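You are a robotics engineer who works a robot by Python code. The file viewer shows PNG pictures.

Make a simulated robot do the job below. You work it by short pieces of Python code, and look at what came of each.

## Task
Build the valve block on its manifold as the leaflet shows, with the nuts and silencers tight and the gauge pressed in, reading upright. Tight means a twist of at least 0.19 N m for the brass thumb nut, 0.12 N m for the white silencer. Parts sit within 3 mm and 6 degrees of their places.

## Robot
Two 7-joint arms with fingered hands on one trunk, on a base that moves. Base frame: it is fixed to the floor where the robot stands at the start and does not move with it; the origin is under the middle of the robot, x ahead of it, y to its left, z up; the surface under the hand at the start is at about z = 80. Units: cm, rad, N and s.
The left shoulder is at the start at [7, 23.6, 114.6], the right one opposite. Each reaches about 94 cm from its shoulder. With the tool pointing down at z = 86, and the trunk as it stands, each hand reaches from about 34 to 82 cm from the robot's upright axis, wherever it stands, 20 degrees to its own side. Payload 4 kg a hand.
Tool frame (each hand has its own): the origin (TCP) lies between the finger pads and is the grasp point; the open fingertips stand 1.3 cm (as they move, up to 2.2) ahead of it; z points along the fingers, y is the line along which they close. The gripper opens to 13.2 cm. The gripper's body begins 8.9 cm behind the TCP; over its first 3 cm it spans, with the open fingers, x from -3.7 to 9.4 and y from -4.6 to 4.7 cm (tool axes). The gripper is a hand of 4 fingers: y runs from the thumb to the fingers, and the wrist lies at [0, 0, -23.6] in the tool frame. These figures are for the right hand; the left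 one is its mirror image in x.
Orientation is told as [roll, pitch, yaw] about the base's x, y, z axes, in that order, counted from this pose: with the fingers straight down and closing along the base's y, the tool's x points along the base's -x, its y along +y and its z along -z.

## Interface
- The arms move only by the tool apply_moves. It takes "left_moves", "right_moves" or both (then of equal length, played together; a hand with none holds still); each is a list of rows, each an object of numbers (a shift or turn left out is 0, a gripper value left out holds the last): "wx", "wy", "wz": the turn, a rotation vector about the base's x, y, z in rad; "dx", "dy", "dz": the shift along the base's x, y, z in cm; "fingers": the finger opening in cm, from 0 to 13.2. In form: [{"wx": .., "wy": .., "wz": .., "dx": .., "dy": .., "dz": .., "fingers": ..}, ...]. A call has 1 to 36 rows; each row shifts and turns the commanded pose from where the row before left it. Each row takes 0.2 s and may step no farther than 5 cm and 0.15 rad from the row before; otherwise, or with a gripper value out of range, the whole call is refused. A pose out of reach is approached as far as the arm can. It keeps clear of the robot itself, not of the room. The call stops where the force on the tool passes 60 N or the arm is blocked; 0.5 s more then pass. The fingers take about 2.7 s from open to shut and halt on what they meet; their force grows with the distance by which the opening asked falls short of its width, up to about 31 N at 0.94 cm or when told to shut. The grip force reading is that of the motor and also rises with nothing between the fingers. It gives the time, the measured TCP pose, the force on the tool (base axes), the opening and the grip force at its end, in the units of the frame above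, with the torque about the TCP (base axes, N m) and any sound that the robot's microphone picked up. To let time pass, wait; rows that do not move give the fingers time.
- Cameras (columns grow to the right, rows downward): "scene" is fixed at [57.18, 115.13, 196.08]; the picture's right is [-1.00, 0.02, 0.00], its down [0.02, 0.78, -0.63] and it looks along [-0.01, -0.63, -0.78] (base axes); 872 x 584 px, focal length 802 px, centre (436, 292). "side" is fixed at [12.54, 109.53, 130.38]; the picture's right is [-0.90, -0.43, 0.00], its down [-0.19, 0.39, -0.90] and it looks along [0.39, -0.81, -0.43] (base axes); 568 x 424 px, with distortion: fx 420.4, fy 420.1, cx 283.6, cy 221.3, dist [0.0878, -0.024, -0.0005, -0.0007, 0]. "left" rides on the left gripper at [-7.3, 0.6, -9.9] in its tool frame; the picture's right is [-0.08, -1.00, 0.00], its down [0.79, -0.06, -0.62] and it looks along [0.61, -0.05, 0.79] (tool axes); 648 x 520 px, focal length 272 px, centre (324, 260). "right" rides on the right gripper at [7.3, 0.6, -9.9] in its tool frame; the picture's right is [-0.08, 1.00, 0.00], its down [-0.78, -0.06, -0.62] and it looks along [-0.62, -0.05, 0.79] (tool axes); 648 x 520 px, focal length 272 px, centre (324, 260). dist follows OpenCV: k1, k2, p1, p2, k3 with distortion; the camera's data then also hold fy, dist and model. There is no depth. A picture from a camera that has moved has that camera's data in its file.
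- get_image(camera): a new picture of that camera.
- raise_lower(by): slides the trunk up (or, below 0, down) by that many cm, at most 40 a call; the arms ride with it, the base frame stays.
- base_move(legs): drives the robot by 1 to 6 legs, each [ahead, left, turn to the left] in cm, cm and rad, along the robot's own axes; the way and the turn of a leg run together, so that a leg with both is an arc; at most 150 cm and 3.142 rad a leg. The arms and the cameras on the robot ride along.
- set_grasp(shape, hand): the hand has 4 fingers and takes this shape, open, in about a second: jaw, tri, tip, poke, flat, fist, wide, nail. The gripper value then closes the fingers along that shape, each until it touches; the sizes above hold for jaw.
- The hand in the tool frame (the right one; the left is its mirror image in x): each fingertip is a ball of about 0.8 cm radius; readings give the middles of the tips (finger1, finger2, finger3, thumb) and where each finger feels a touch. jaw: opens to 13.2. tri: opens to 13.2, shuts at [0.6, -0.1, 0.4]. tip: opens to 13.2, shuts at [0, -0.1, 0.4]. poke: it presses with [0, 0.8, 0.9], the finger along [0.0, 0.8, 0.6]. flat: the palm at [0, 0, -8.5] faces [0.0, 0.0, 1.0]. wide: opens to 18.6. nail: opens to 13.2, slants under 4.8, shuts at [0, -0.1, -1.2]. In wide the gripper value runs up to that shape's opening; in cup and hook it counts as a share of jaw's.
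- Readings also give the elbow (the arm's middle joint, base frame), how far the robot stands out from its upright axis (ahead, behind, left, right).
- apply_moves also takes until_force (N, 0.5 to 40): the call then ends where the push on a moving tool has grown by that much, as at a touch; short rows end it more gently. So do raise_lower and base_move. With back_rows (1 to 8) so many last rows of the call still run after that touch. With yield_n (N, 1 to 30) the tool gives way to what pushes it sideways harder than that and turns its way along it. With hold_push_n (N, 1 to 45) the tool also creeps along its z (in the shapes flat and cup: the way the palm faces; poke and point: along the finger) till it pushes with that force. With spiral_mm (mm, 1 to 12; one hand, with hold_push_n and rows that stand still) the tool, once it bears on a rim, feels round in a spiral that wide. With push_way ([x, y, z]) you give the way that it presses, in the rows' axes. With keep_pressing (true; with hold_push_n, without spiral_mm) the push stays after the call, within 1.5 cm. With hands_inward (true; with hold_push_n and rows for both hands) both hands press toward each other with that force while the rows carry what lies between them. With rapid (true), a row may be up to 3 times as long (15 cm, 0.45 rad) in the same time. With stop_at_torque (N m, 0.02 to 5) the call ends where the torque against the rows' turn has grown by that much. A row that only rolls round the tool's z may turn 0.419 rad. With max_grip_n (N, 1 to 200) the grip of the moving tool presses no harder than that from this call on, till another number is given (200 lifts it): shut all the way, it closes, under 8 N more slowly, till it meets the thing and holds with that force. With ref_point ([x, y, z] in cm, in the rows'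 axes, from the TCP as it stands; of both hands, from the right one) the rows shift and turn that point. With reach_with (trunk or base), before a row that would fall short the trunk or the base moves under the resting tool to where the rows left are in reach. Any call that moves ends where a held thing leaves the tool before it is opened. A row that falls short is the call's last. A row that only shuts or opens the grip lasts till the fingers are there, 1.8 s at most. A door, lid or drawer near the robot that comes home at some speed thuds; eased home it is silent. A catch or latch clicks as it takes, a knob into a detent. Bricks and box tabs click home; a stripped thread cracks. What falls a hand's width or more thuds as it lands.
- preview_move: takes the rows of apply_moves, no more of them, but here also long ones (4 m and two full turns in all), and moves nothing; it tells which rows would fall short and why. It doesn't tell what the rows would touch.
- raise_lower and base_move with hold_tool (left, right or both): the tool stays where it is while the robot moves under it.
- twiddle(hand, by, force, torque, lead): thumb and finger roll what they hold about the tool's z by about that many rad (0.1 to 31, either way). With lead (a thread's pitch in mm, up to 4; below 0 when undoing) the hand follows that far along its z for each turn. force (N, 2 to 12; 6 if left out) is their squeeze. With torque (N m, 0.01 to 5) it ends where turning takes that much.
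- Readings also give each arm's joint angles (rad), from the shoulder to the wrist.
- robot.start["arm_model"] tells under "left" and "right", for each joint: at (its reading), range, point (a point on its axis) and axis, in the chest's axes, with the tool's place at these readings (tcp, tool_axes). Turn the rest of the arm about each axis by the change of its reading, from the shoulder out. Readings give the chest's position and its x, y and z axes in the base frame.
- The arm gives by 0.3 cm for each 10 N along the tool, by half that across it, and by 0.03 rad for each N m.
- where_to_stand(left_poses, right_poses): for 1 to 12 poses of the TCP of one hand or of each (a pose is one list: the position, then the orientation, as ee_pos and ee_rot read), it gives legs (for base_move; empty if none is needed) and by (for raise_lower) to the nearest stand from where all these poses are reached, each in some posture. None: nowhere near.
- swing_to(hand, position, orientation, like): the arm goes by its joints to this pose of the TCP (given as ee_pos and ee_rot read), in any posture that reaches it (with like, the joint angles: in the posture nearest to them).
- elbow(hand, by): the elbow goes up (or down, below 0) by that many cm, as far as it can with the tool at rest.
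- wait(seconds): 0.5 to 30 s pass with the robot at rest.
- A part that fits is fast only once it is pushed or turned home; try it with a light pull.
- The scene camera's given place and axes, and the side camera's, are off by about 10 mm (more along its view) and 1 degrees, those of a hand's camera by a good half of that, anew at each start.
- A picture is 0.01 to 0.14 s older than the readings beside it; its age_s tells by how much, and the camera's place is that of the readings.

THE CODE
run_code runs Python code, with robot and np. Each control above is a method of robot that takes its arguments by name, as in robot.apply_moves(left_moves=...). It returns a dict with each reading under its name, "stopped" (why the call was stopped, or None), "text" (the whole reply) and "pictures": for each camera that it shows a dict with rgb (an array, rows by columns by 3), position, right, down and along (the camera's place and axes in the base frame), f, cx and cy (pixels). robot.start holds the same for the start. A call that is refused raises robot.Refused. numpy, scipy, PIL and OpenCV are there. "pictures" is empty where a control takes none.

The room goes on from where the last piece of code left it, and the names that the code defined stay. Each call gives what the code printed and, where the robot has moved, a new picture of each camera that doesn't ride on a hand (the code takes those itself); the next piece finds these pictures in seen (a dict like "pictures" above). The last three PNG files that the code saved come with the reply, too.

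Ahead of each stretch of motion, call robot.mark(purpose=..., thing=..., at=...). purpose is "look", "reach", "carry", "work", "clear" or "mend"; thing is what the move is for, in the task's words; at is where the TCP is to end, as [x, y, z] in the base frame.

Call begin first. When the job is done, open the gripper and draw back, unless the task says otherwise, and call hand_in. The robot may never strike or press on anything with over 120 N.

Request:
begin()

```text
The code runs in /workdir/runs/start0.
t: 0.0
left_ee_pos: [33.04, 45.17, 112.66]
left_ee_rot: [-0.001, 0.002, -0.001]
left_wrist_force: [0.7, -0.5, 0.1]
left_ft_torque: [0.01, -0.02, -0.01]
left_opening: 13.19
left_gripper_force: 0.0
left_shape: jaw
left_fingertips: [[-2.19, 7.4, 0.48], [-0.02, 7.34, 0.53], [2.28, 7.38, 0.48], [-0.02, -7.57, 0.42]]
left_joint angles: [0.272, 2.499, -0.033, 2.039, -1.36, 0.929, -2.719]
left_elbow: [2.65, 44.41, 142.21]
right_ee_pos: [56.85, -0.39, 113.03]
right_ee_rot: [-0.002, 0.002, 0.001]
right_wrist_force: [0.2, -0.7, 0.3]
right_ft_torque: [-0.03, 0.0, -0.04]
right_opening: 13.19
right_gripper_force: 0.1
right_shape: jaw
right_fingertips: [[2.28, 7.46, 0.47], [-0.03, 7.44, 0.51], [-2.24, 7.4, 0.5], [0.01, -7.48, 0.48]]
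right_joint angles: [2.424, -0.143, -2.251, 1.037, -1.463, 1.108, 0.923]
right_elbow: [30.97, -16.36, 138.87]
trunk travel left (down, up): [-62.5, 31.5]
robot x, y, heading: [-0.16, -0.31, -0.005]
stands out: [62.3, 28.8, 53.5, 29.9]
chest position: [0.31, 0.24, 114.52]
chest axes: [[1.0, 0.0, -0.0026], [0.0, 1.0, -0.0017], [0.0026, 0.0017, 1.0]]
at 0 s; pictures: scene, side
```

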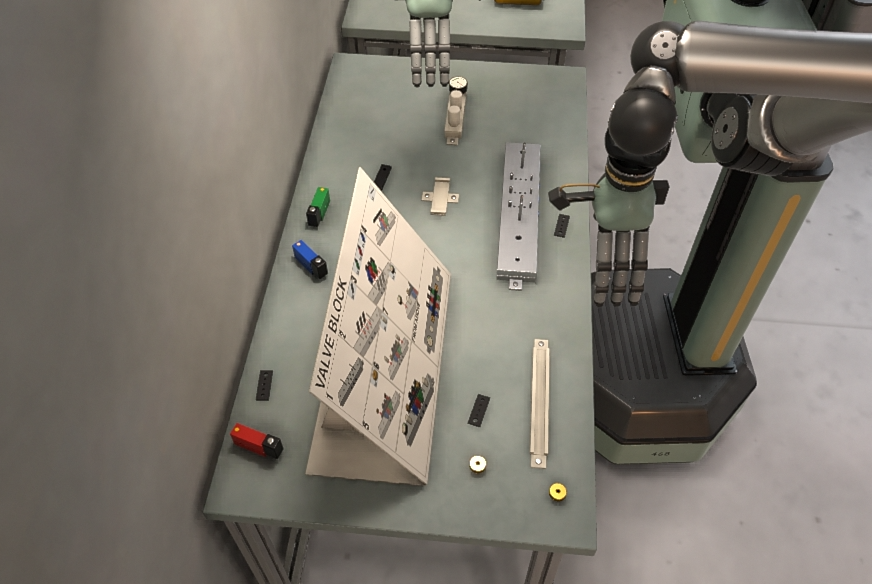

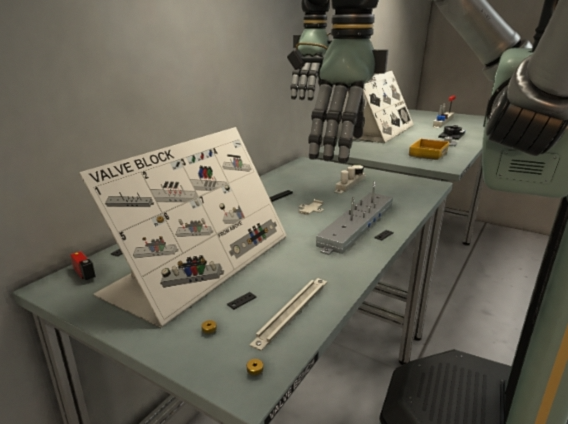

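```python
import cv2, numpy as np
from PIL import Image
print(robot.start.keys())
print(robot.start['arm_model'])
def save(img,name,scale=1,box=None):
    a=img
    if box is not None:
        x0,y0,x1,y1=box; a=a[y0:y1,x0:x1]
    if scale!=1: a=cv2.resize(a,None,fx=scale,fy=scale,interpolation=cv2.INTER_CUBIC)
    Image.fromarray(a).save(name)
r=robot.get_image(camera='left'); print(r.keys()); L0=r['pictures']['left']
r=robot.get_image(camera='right'); R0=r['pictures']['right']
print({k:v for k,v in L0.items() if k!='rgb'})
print({k:v for k,v in R0.items() if k!='rgb'})
save(L0['rgb'],'l.png',2); save(R0['rgb'],'r.png',2)
S0=robot.start['pictures']
print({k:v for k,v in S0['side'].items() if k!='rgb'})
save(S0['side']['rgb'],'s.png',5,(70,120,300,335))
```

```text
dict_keys(['stopped', 'text', 't', 'left_ee_pos', 'left_ee_rot', 'left_wrist_force', 'left_ft_torque', 'left_opening', 'left_gripper_force', 'left_shape', 'left_fingertips', 'left_joint angles', 'left_elbow', 'right_ee_pos', 'right_ee_rot', 'right_wrist_force', 'right_ft_torque', 'right_opening', 'right_gripper_force', 'right_shape', 'right_fingertips', 'right_joint angles', 'right_elbow', 'trunk travel left (down, up)', 'robot x, y, heading', 'stands out', 'chest position', 'chest axes', 'pictures', 'arm_model'])
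{'left': {'at': [0.27297, 2.49949, -0.03246, 2.03889, -1.35961, 0.92852, -2.71992], 'range': [[-1.15192, 2.96706], [-0.40143, 2.56563], [-2.56563, 2.56563], [0.03491, 2.51327], [-1.46608, 1.46608], [-2.00713, 2.00713], [-3.00197, 3.00197]], 'point': [[6.7, 16.03, 0.07], [6.7, 23.35, 0.09], [4.43, 29.58, 8.13], [2.17, 44.19, 27.69], [29.86, 38.98, 26.79], [32.45, 44.73, 22.11], [32.47, 44.74, 16.61]], 'axis': [[0.0, -1.0, -0.0017], [0.9623, -0.0005, 0.2721], [0.2179, -0.5975, -0.7717], [0.1317, 0.8015, -0.5834], [-0.2418, -0.5447, -0.803], [-0.9124, 0.4093, -0.0029], [-0.0042, -0.0022, 1.0]], 'slides': [False, False, False, False, False, False, False], 'tcp': [32.55, 44.78, -1.53], 'tool_axes': [[-1.0, -0.0001, -0.0042], [-0.0001, 1.0, 0.0022], [0.0042, 0.0022, -1.0]]}, 'right': {'at': [2.42496, -0.14294, -2.25217, 1.03603, -1.46189, 1.10846, 0.92328], 'range': [[-1.15192, 2.96706], [-0.40143, 2.56563], [-2.56563, 2.56563], [0.03491, 2.51327], [-1.46608, 1.46608], [-2.00713, 2.00713], [-3.00197, 3.00197]], 'point': [[6.7, -16.42, 0.02], [6.7, -23.75, 0.0], [13.46, -22.28, 7.8], [30.48, -16.43, 24.44], [50.57, 3.29, 26.02], [56.19, -0.94, 22.53], [56.21, -0.93, 17.03]], 'axis': [[0.0, -1.0, -0.0017], [0.7557, 0.0011, -0.6549], [0.6482, 0.1411, 0.7483], [-0.6458, 0.6226, 0.442], [0.3521, -0.2708, 0.8959], [0.6034, 0.7974, 0.004], [0.0041, 0.0019, -1.0]], 'slides': [False, False, False, False, False, False, False], 'tcp': [56.28, -0.9, -1.1], 'tool_axes': [[-1.0, 0.0003, -0.0041], [0.0003, 1.0, 0.0019], [0.0041, 0.0019, -1.0]]}}
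dict_keys(['stopped', 'text', 'taken', 'pictures'])
{'position': array([ 40.49,  45.64, 122.53]), 'right': array([ 7.830e-02, -9.969e-01,  9.000e-04]), 'down': array([-0.7836, -0.061 ,  0.6182]), 'along': array([-0.6162, -0.0492, -0.786 ]), 'f': 271.5, 'cx': 324.0, 'cy': 260.0, 'age_s': 0.031}
{'position': array([ 49.6 ,   0.28, 122.92]), 'right': array([ 0.0764,  0.9971, -0.0024]), 'down': array([ 0.7858, -0.0587,  0.6157]), 'along': array([ 0.6138, -0.049 , -0.788 ]), 'f': 271.5, 'cx': 324.0, 'cy': 260.0, 'age_s': 0.04}
{'position': array([ 12.54, 109.53, 130.38]), 'right': array([-0.9004, -0.435 ,  0.    ]), 'down': array([-0.1879,  0.3889, -0.9019]), 'along': array([ 0.3923, -0.8121, -0.4319]), 'f': 420.4, 'cx': 283.6, 'cy': 221.3, 'fy': 420.1, 'dist': array([ 0.0878, -0.024 , -0.0005, -0.0007,  0.    ]), 'model': 'radial', 'age_s': 0.082}
at 0 s; pictures: l.png, r.png, s.png
```

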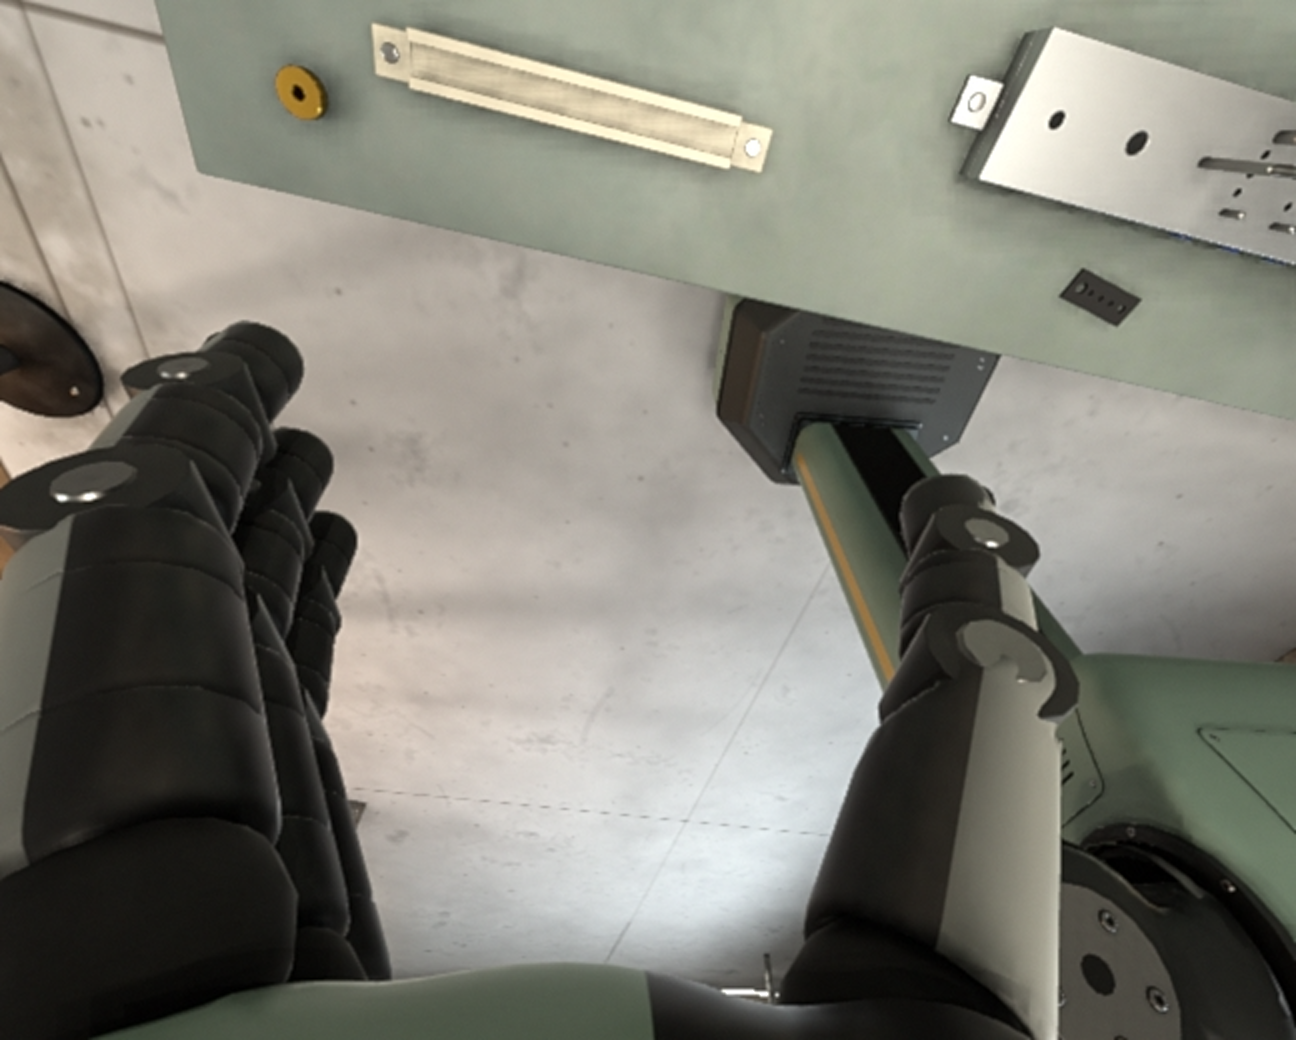

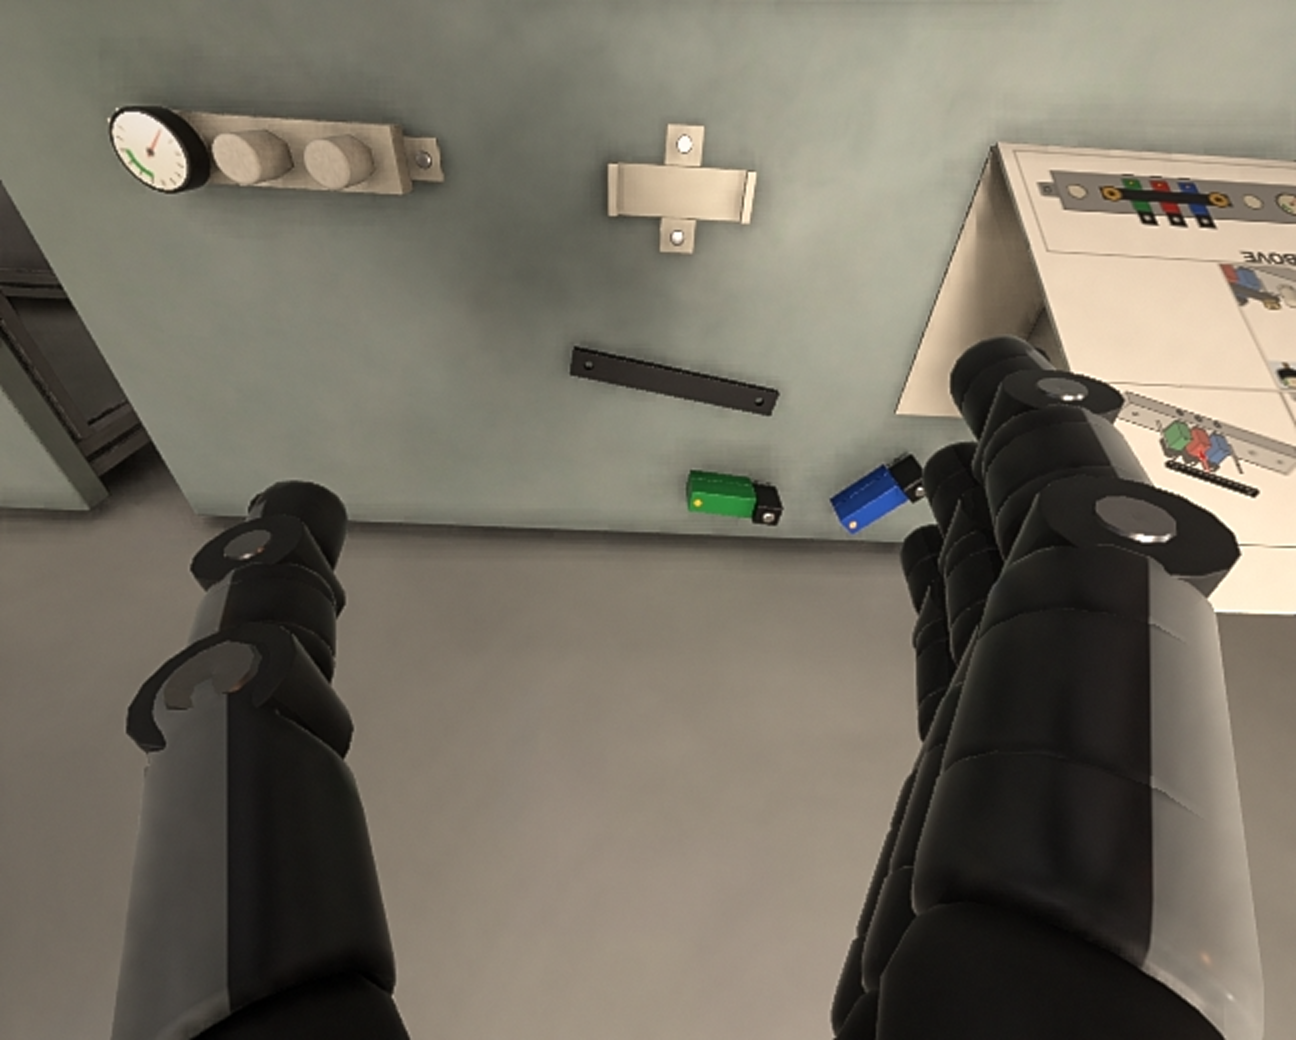

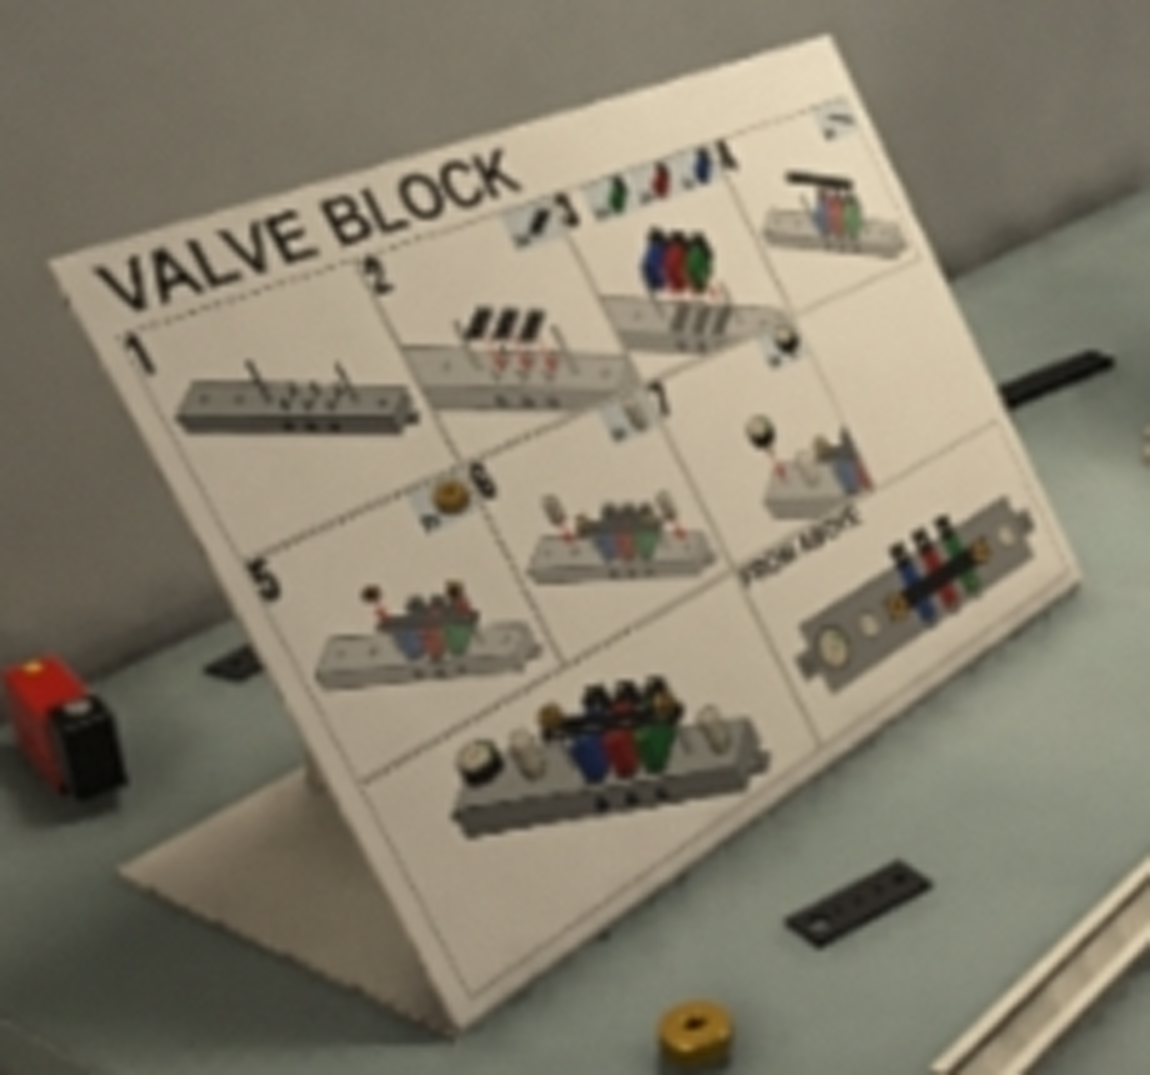

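```python
def ray(c,u,v):
    if 'dist' in c:
        K=np.array([[c['f'],0,c['cx']],[0,c.get('fy',c['f']),c['cy']],[0,0,1]])
        p=cv2.undistortPoints(np.array([[[u,v]]],float),K,np.array(c['dist']))[0,0]
        x,y=p
    else:
        x=(u-c['cx'])/c['f']; y=(v-c['cy'])/c['f']
    d=x*np.array(c['right'])+y*np.array(c['down'])+np.array(c['along'])
    return d/np.linalg.norm(d)
def hit(c,u,v,z=80):
    d=ray(c,u,v); p=np.array(c['position']); return p+d*(z-p[2])/d[2]
def proj(c,P):
    P=np.asarray(P,float); d=P-np.array(c['position'])
    zz=d@np.array(c['along']); x=d@np.array(c['right'])/zz; y=d@np.array(c['down'])/zz
    if 'dist' in c:
        k1,k2,p1,p2,k3=c['dist']; r2=x*x+y*y; f=1+k1*r2+k2*r2*r2+k3*r2**3
        x,y=x*f+2*p1*x*y+p2*(r2+2*x*x), y*f+p1*(r2+2*y*y)+2*p2*x*y
    return np.stack([c['cx']+c['f']*x,c['cy']+c.get('fy',c['f'])*y],-1)
def tri(obs):
    A=np.zeros((3,3));b=np.zeros(3)
    for c,u,v in obs:
        d=ray(c,u,v);M=np.eye(3)-np.outer(d,d);A+=M;b+=M@np.array(c['position'])
    P=np.linalg.solve(A,b)
    return P,[np.round(proj(c,P)-[u,v],1) for c,u,v in obs]
def stack(cam,n=8):
    ps=[robot.get_image(camera=cam)['pictures'][cam] for i in range(n)]
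    c=dict(ps[-1]); c['rgb']=np.clip(np.mean([p['rgb'].astype(float) for p in ps],0)+.5,0,255).astype(np.uint8); return c
SC=stack('scene'); SD=stack('side')
save(SC['rgb'],'sc.png',4,(290,150,470,500))
def rect(img,pts,W,H):
    M=cv2.getPerspectiveTransform(np.float32(pts),np.float32([[0,0],[W,0],[W,H],[0,H]]))
    return cv2.warpPerspective(img,M,(W,H),flags=cv2.INTER_CUBIC)
save(rect(SC['rgb'],[(310,390),(360,167),(451,272),(427,485)],1500,1100),'a.png')
save(rect(SD['rgb'],[(79.5,171.5),(236,126.5),(286,236.5),(161.5,326.5)],1500,1100),'b.png')
```

```text
at 0 s; pictures: sc.png, a.png, b.png
```

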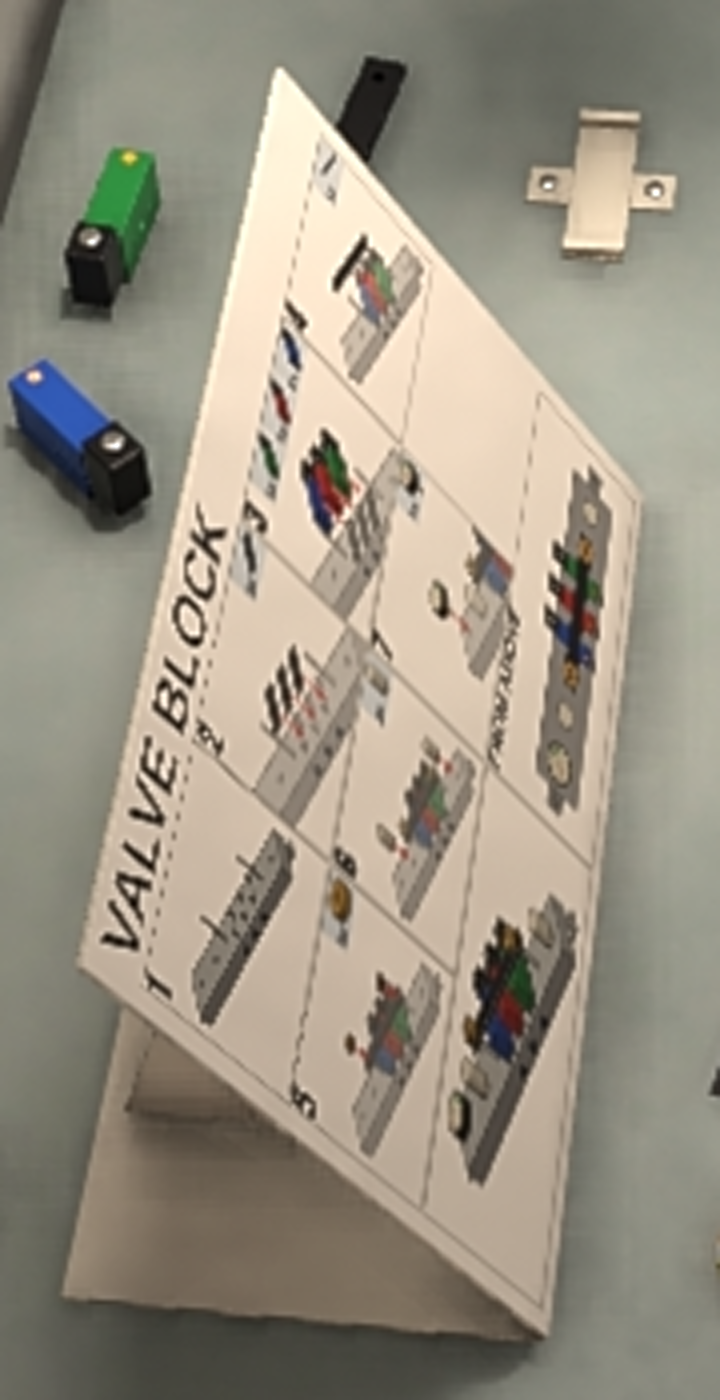

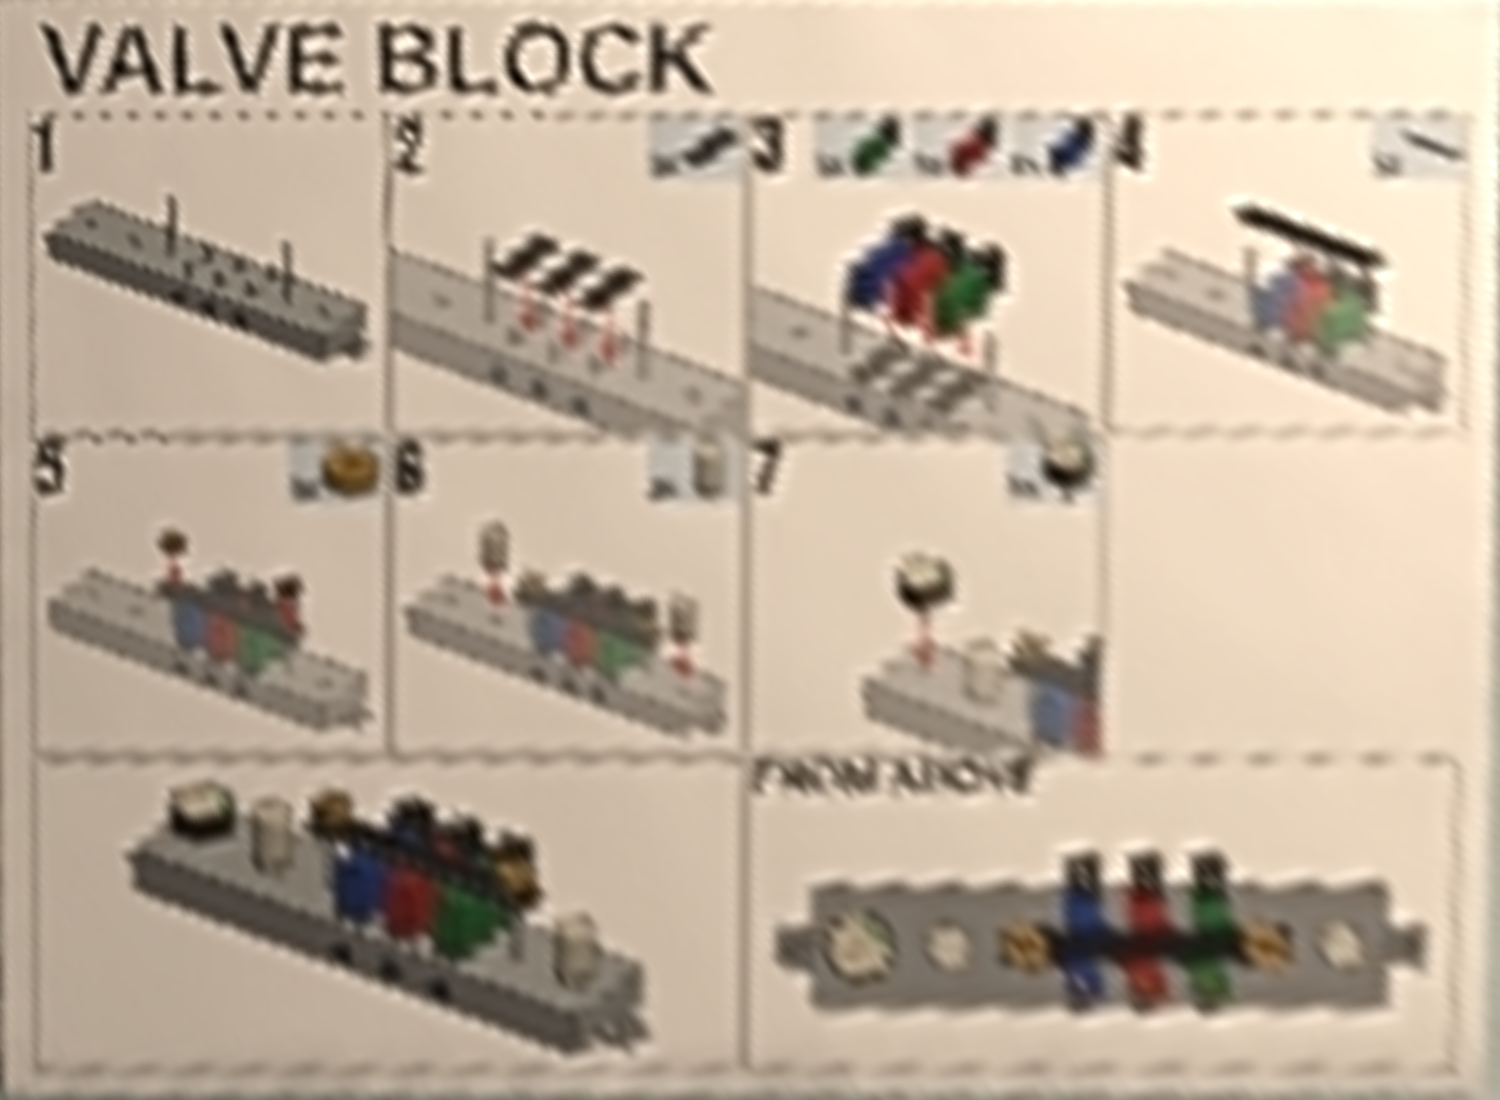

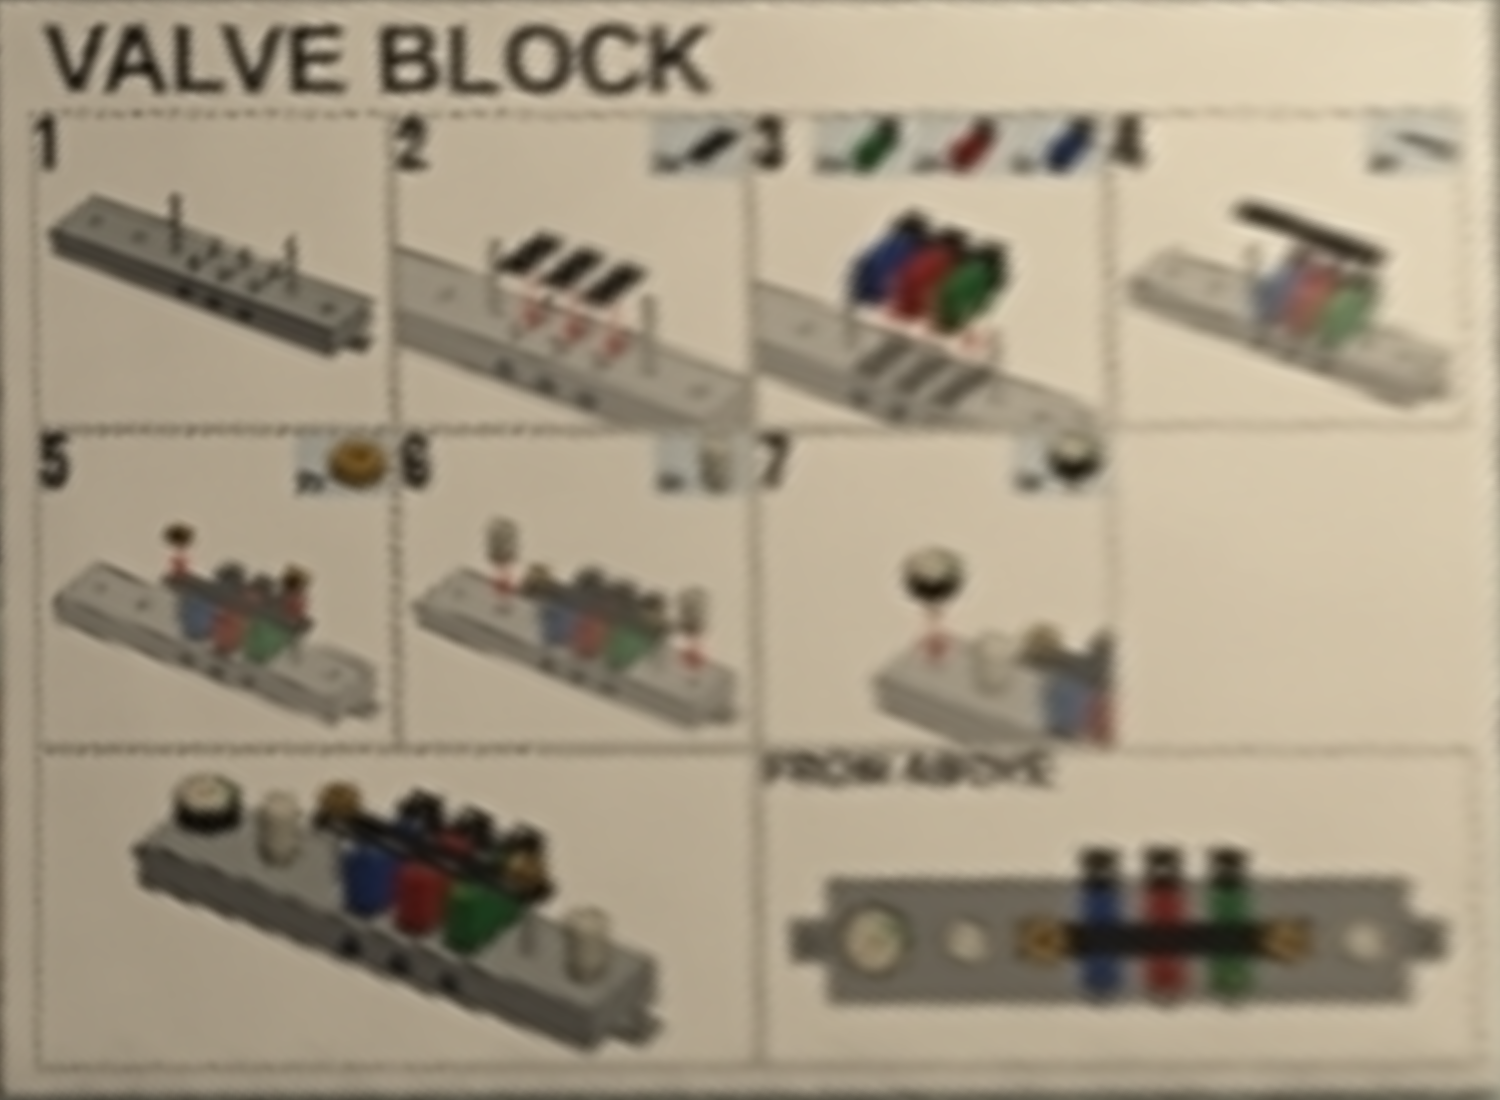

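```python
LL=stack('left'); RR=stack('right')
save(SC['rgb'],'a.png',6,(400,60,600,310))
save(SC['rgb'],'b.png',5,(420,320,600,520))
save(SD['rgb'],'c.png',8,(260,150,420,270))
```

```text
at 0 s; pictures: a.png, b.png, c.png
```

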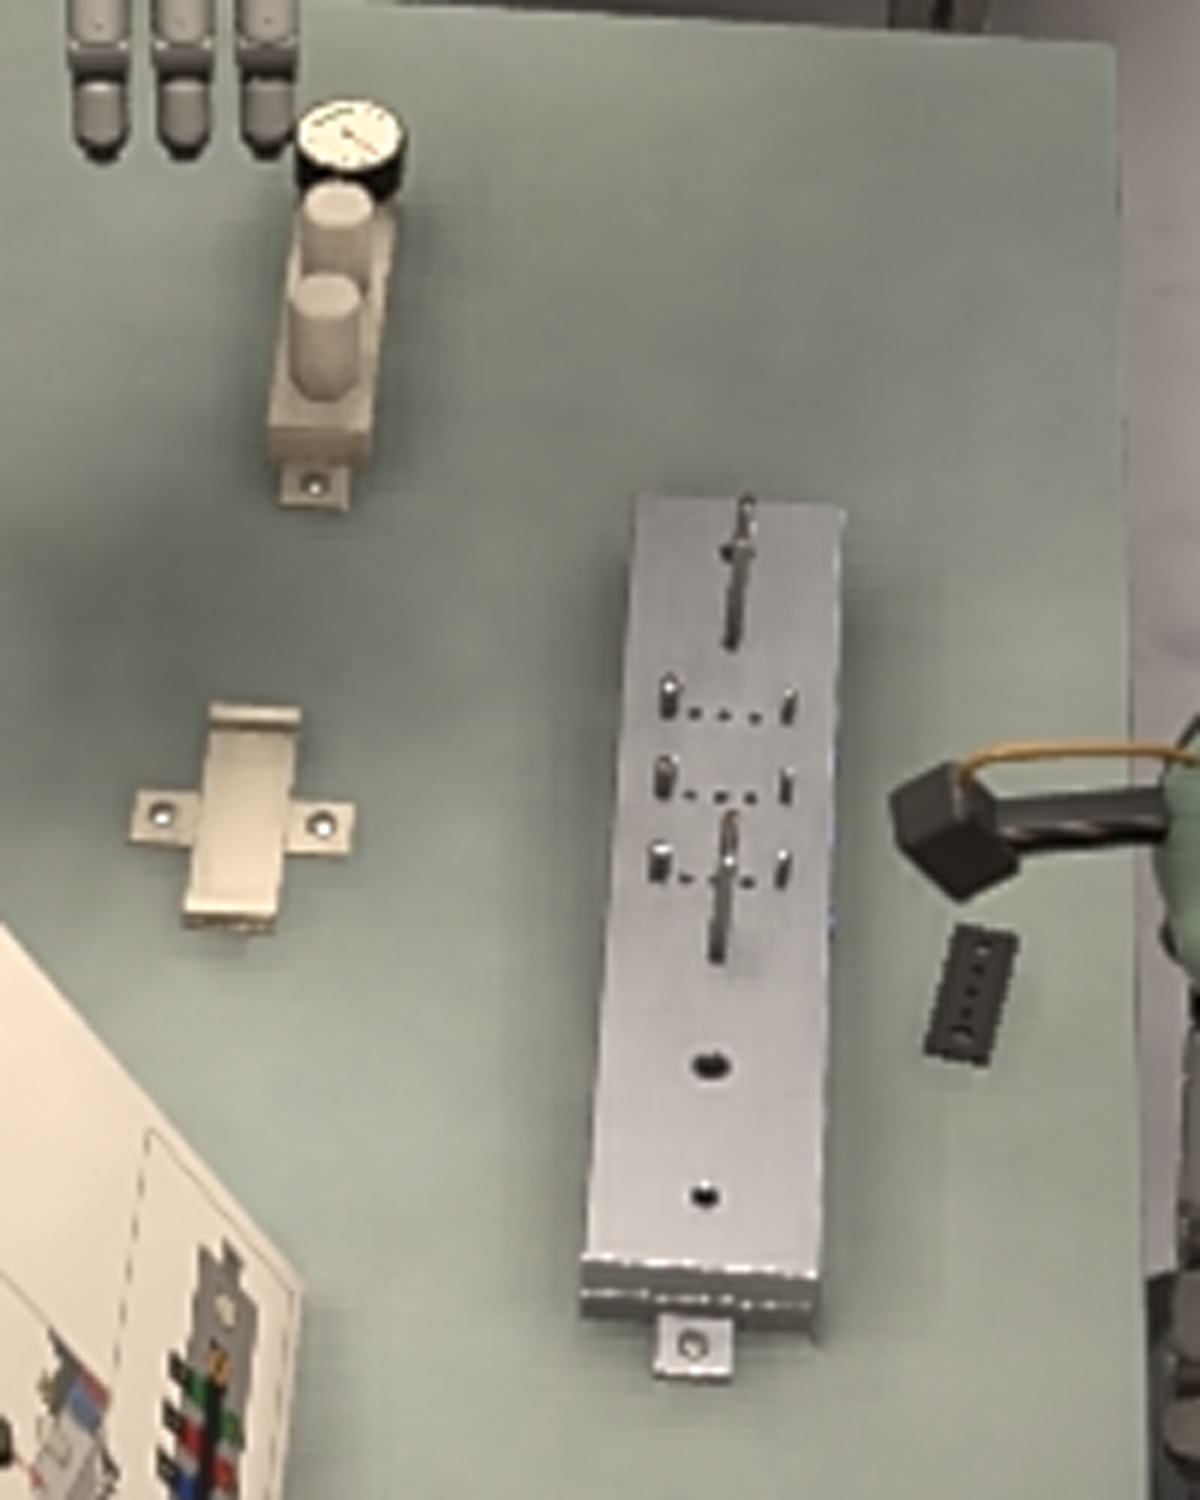

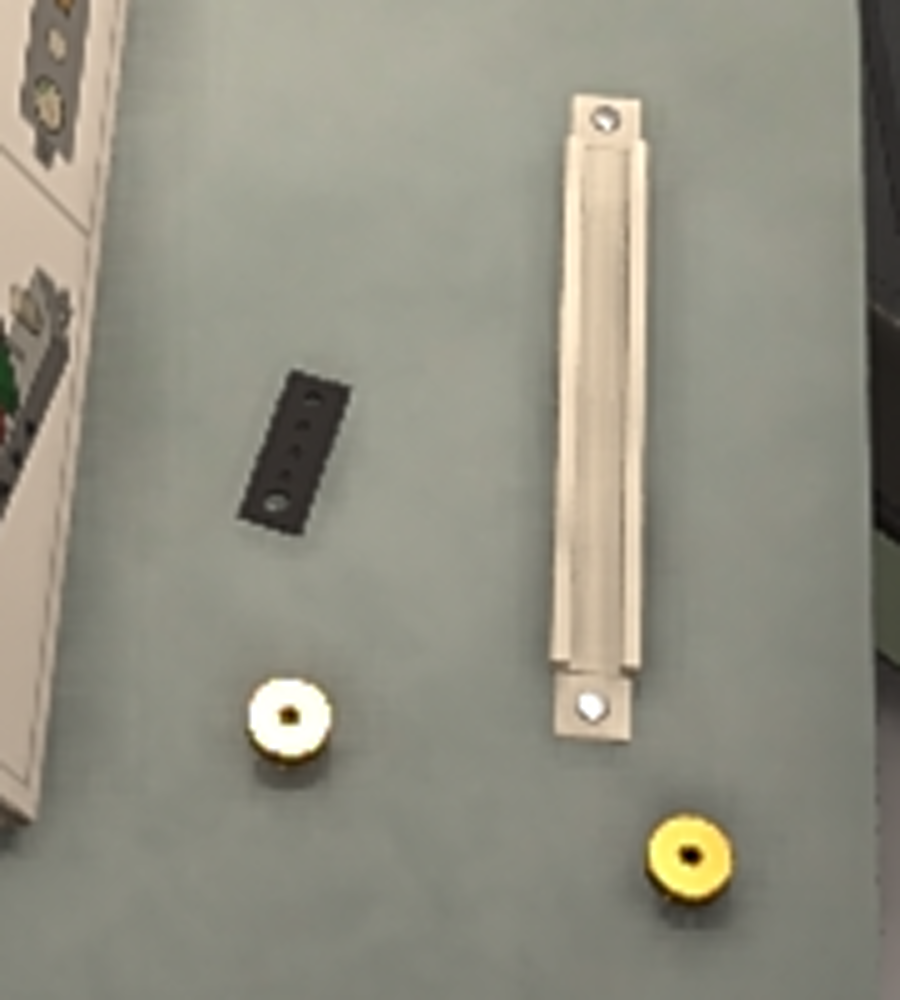

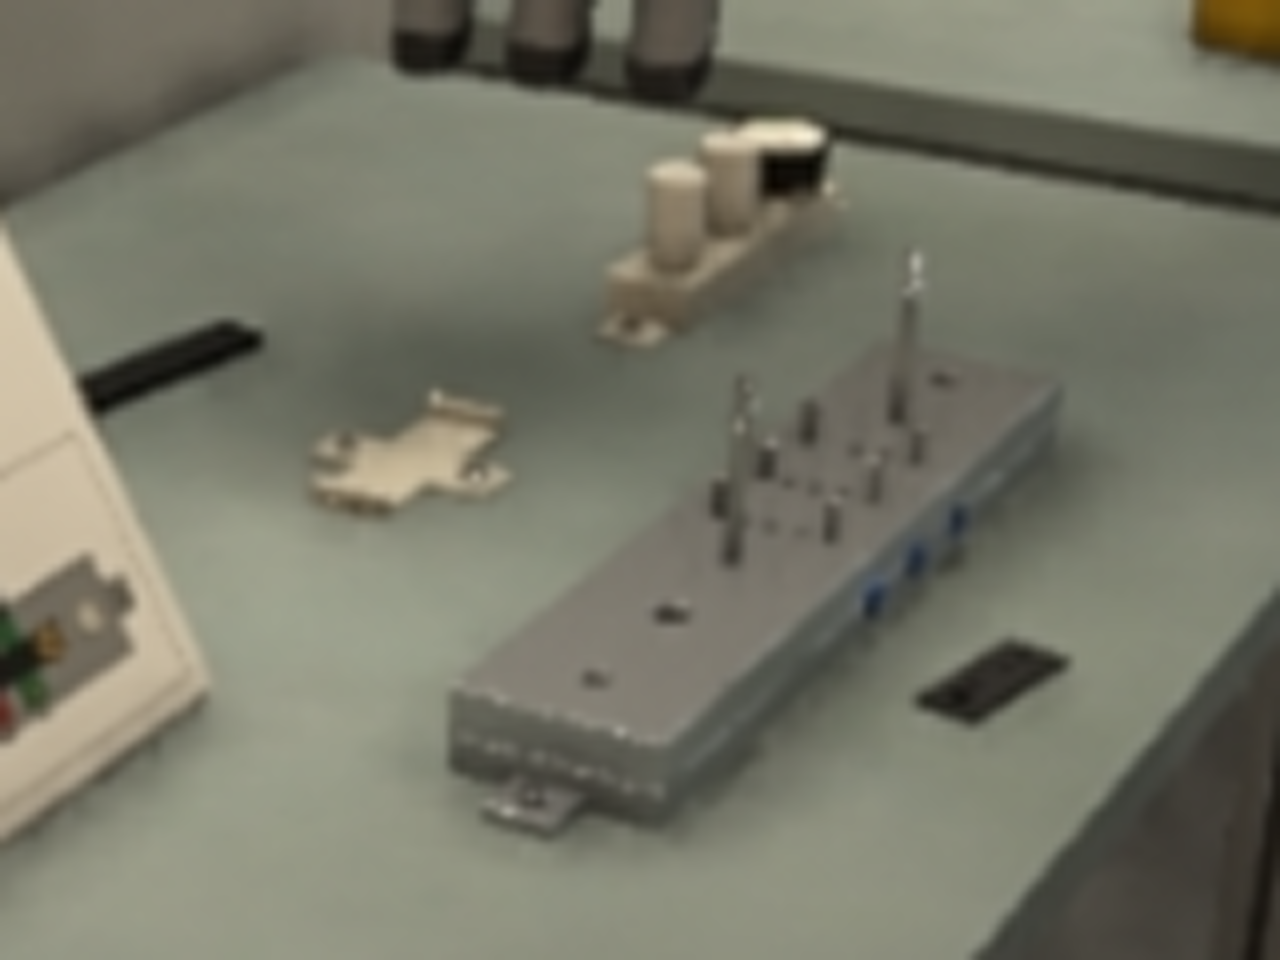

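```python
save(SC['rgb'],'a.png',5,(210,160,400,480))
save(RR['rgb'],'b.png',4,(30,30,400,280))
save(LL['rgb'],'c.png',6,(450,0,648,180))
```

```text
at 0 s; pictures: a.png, b.png, c.png
```

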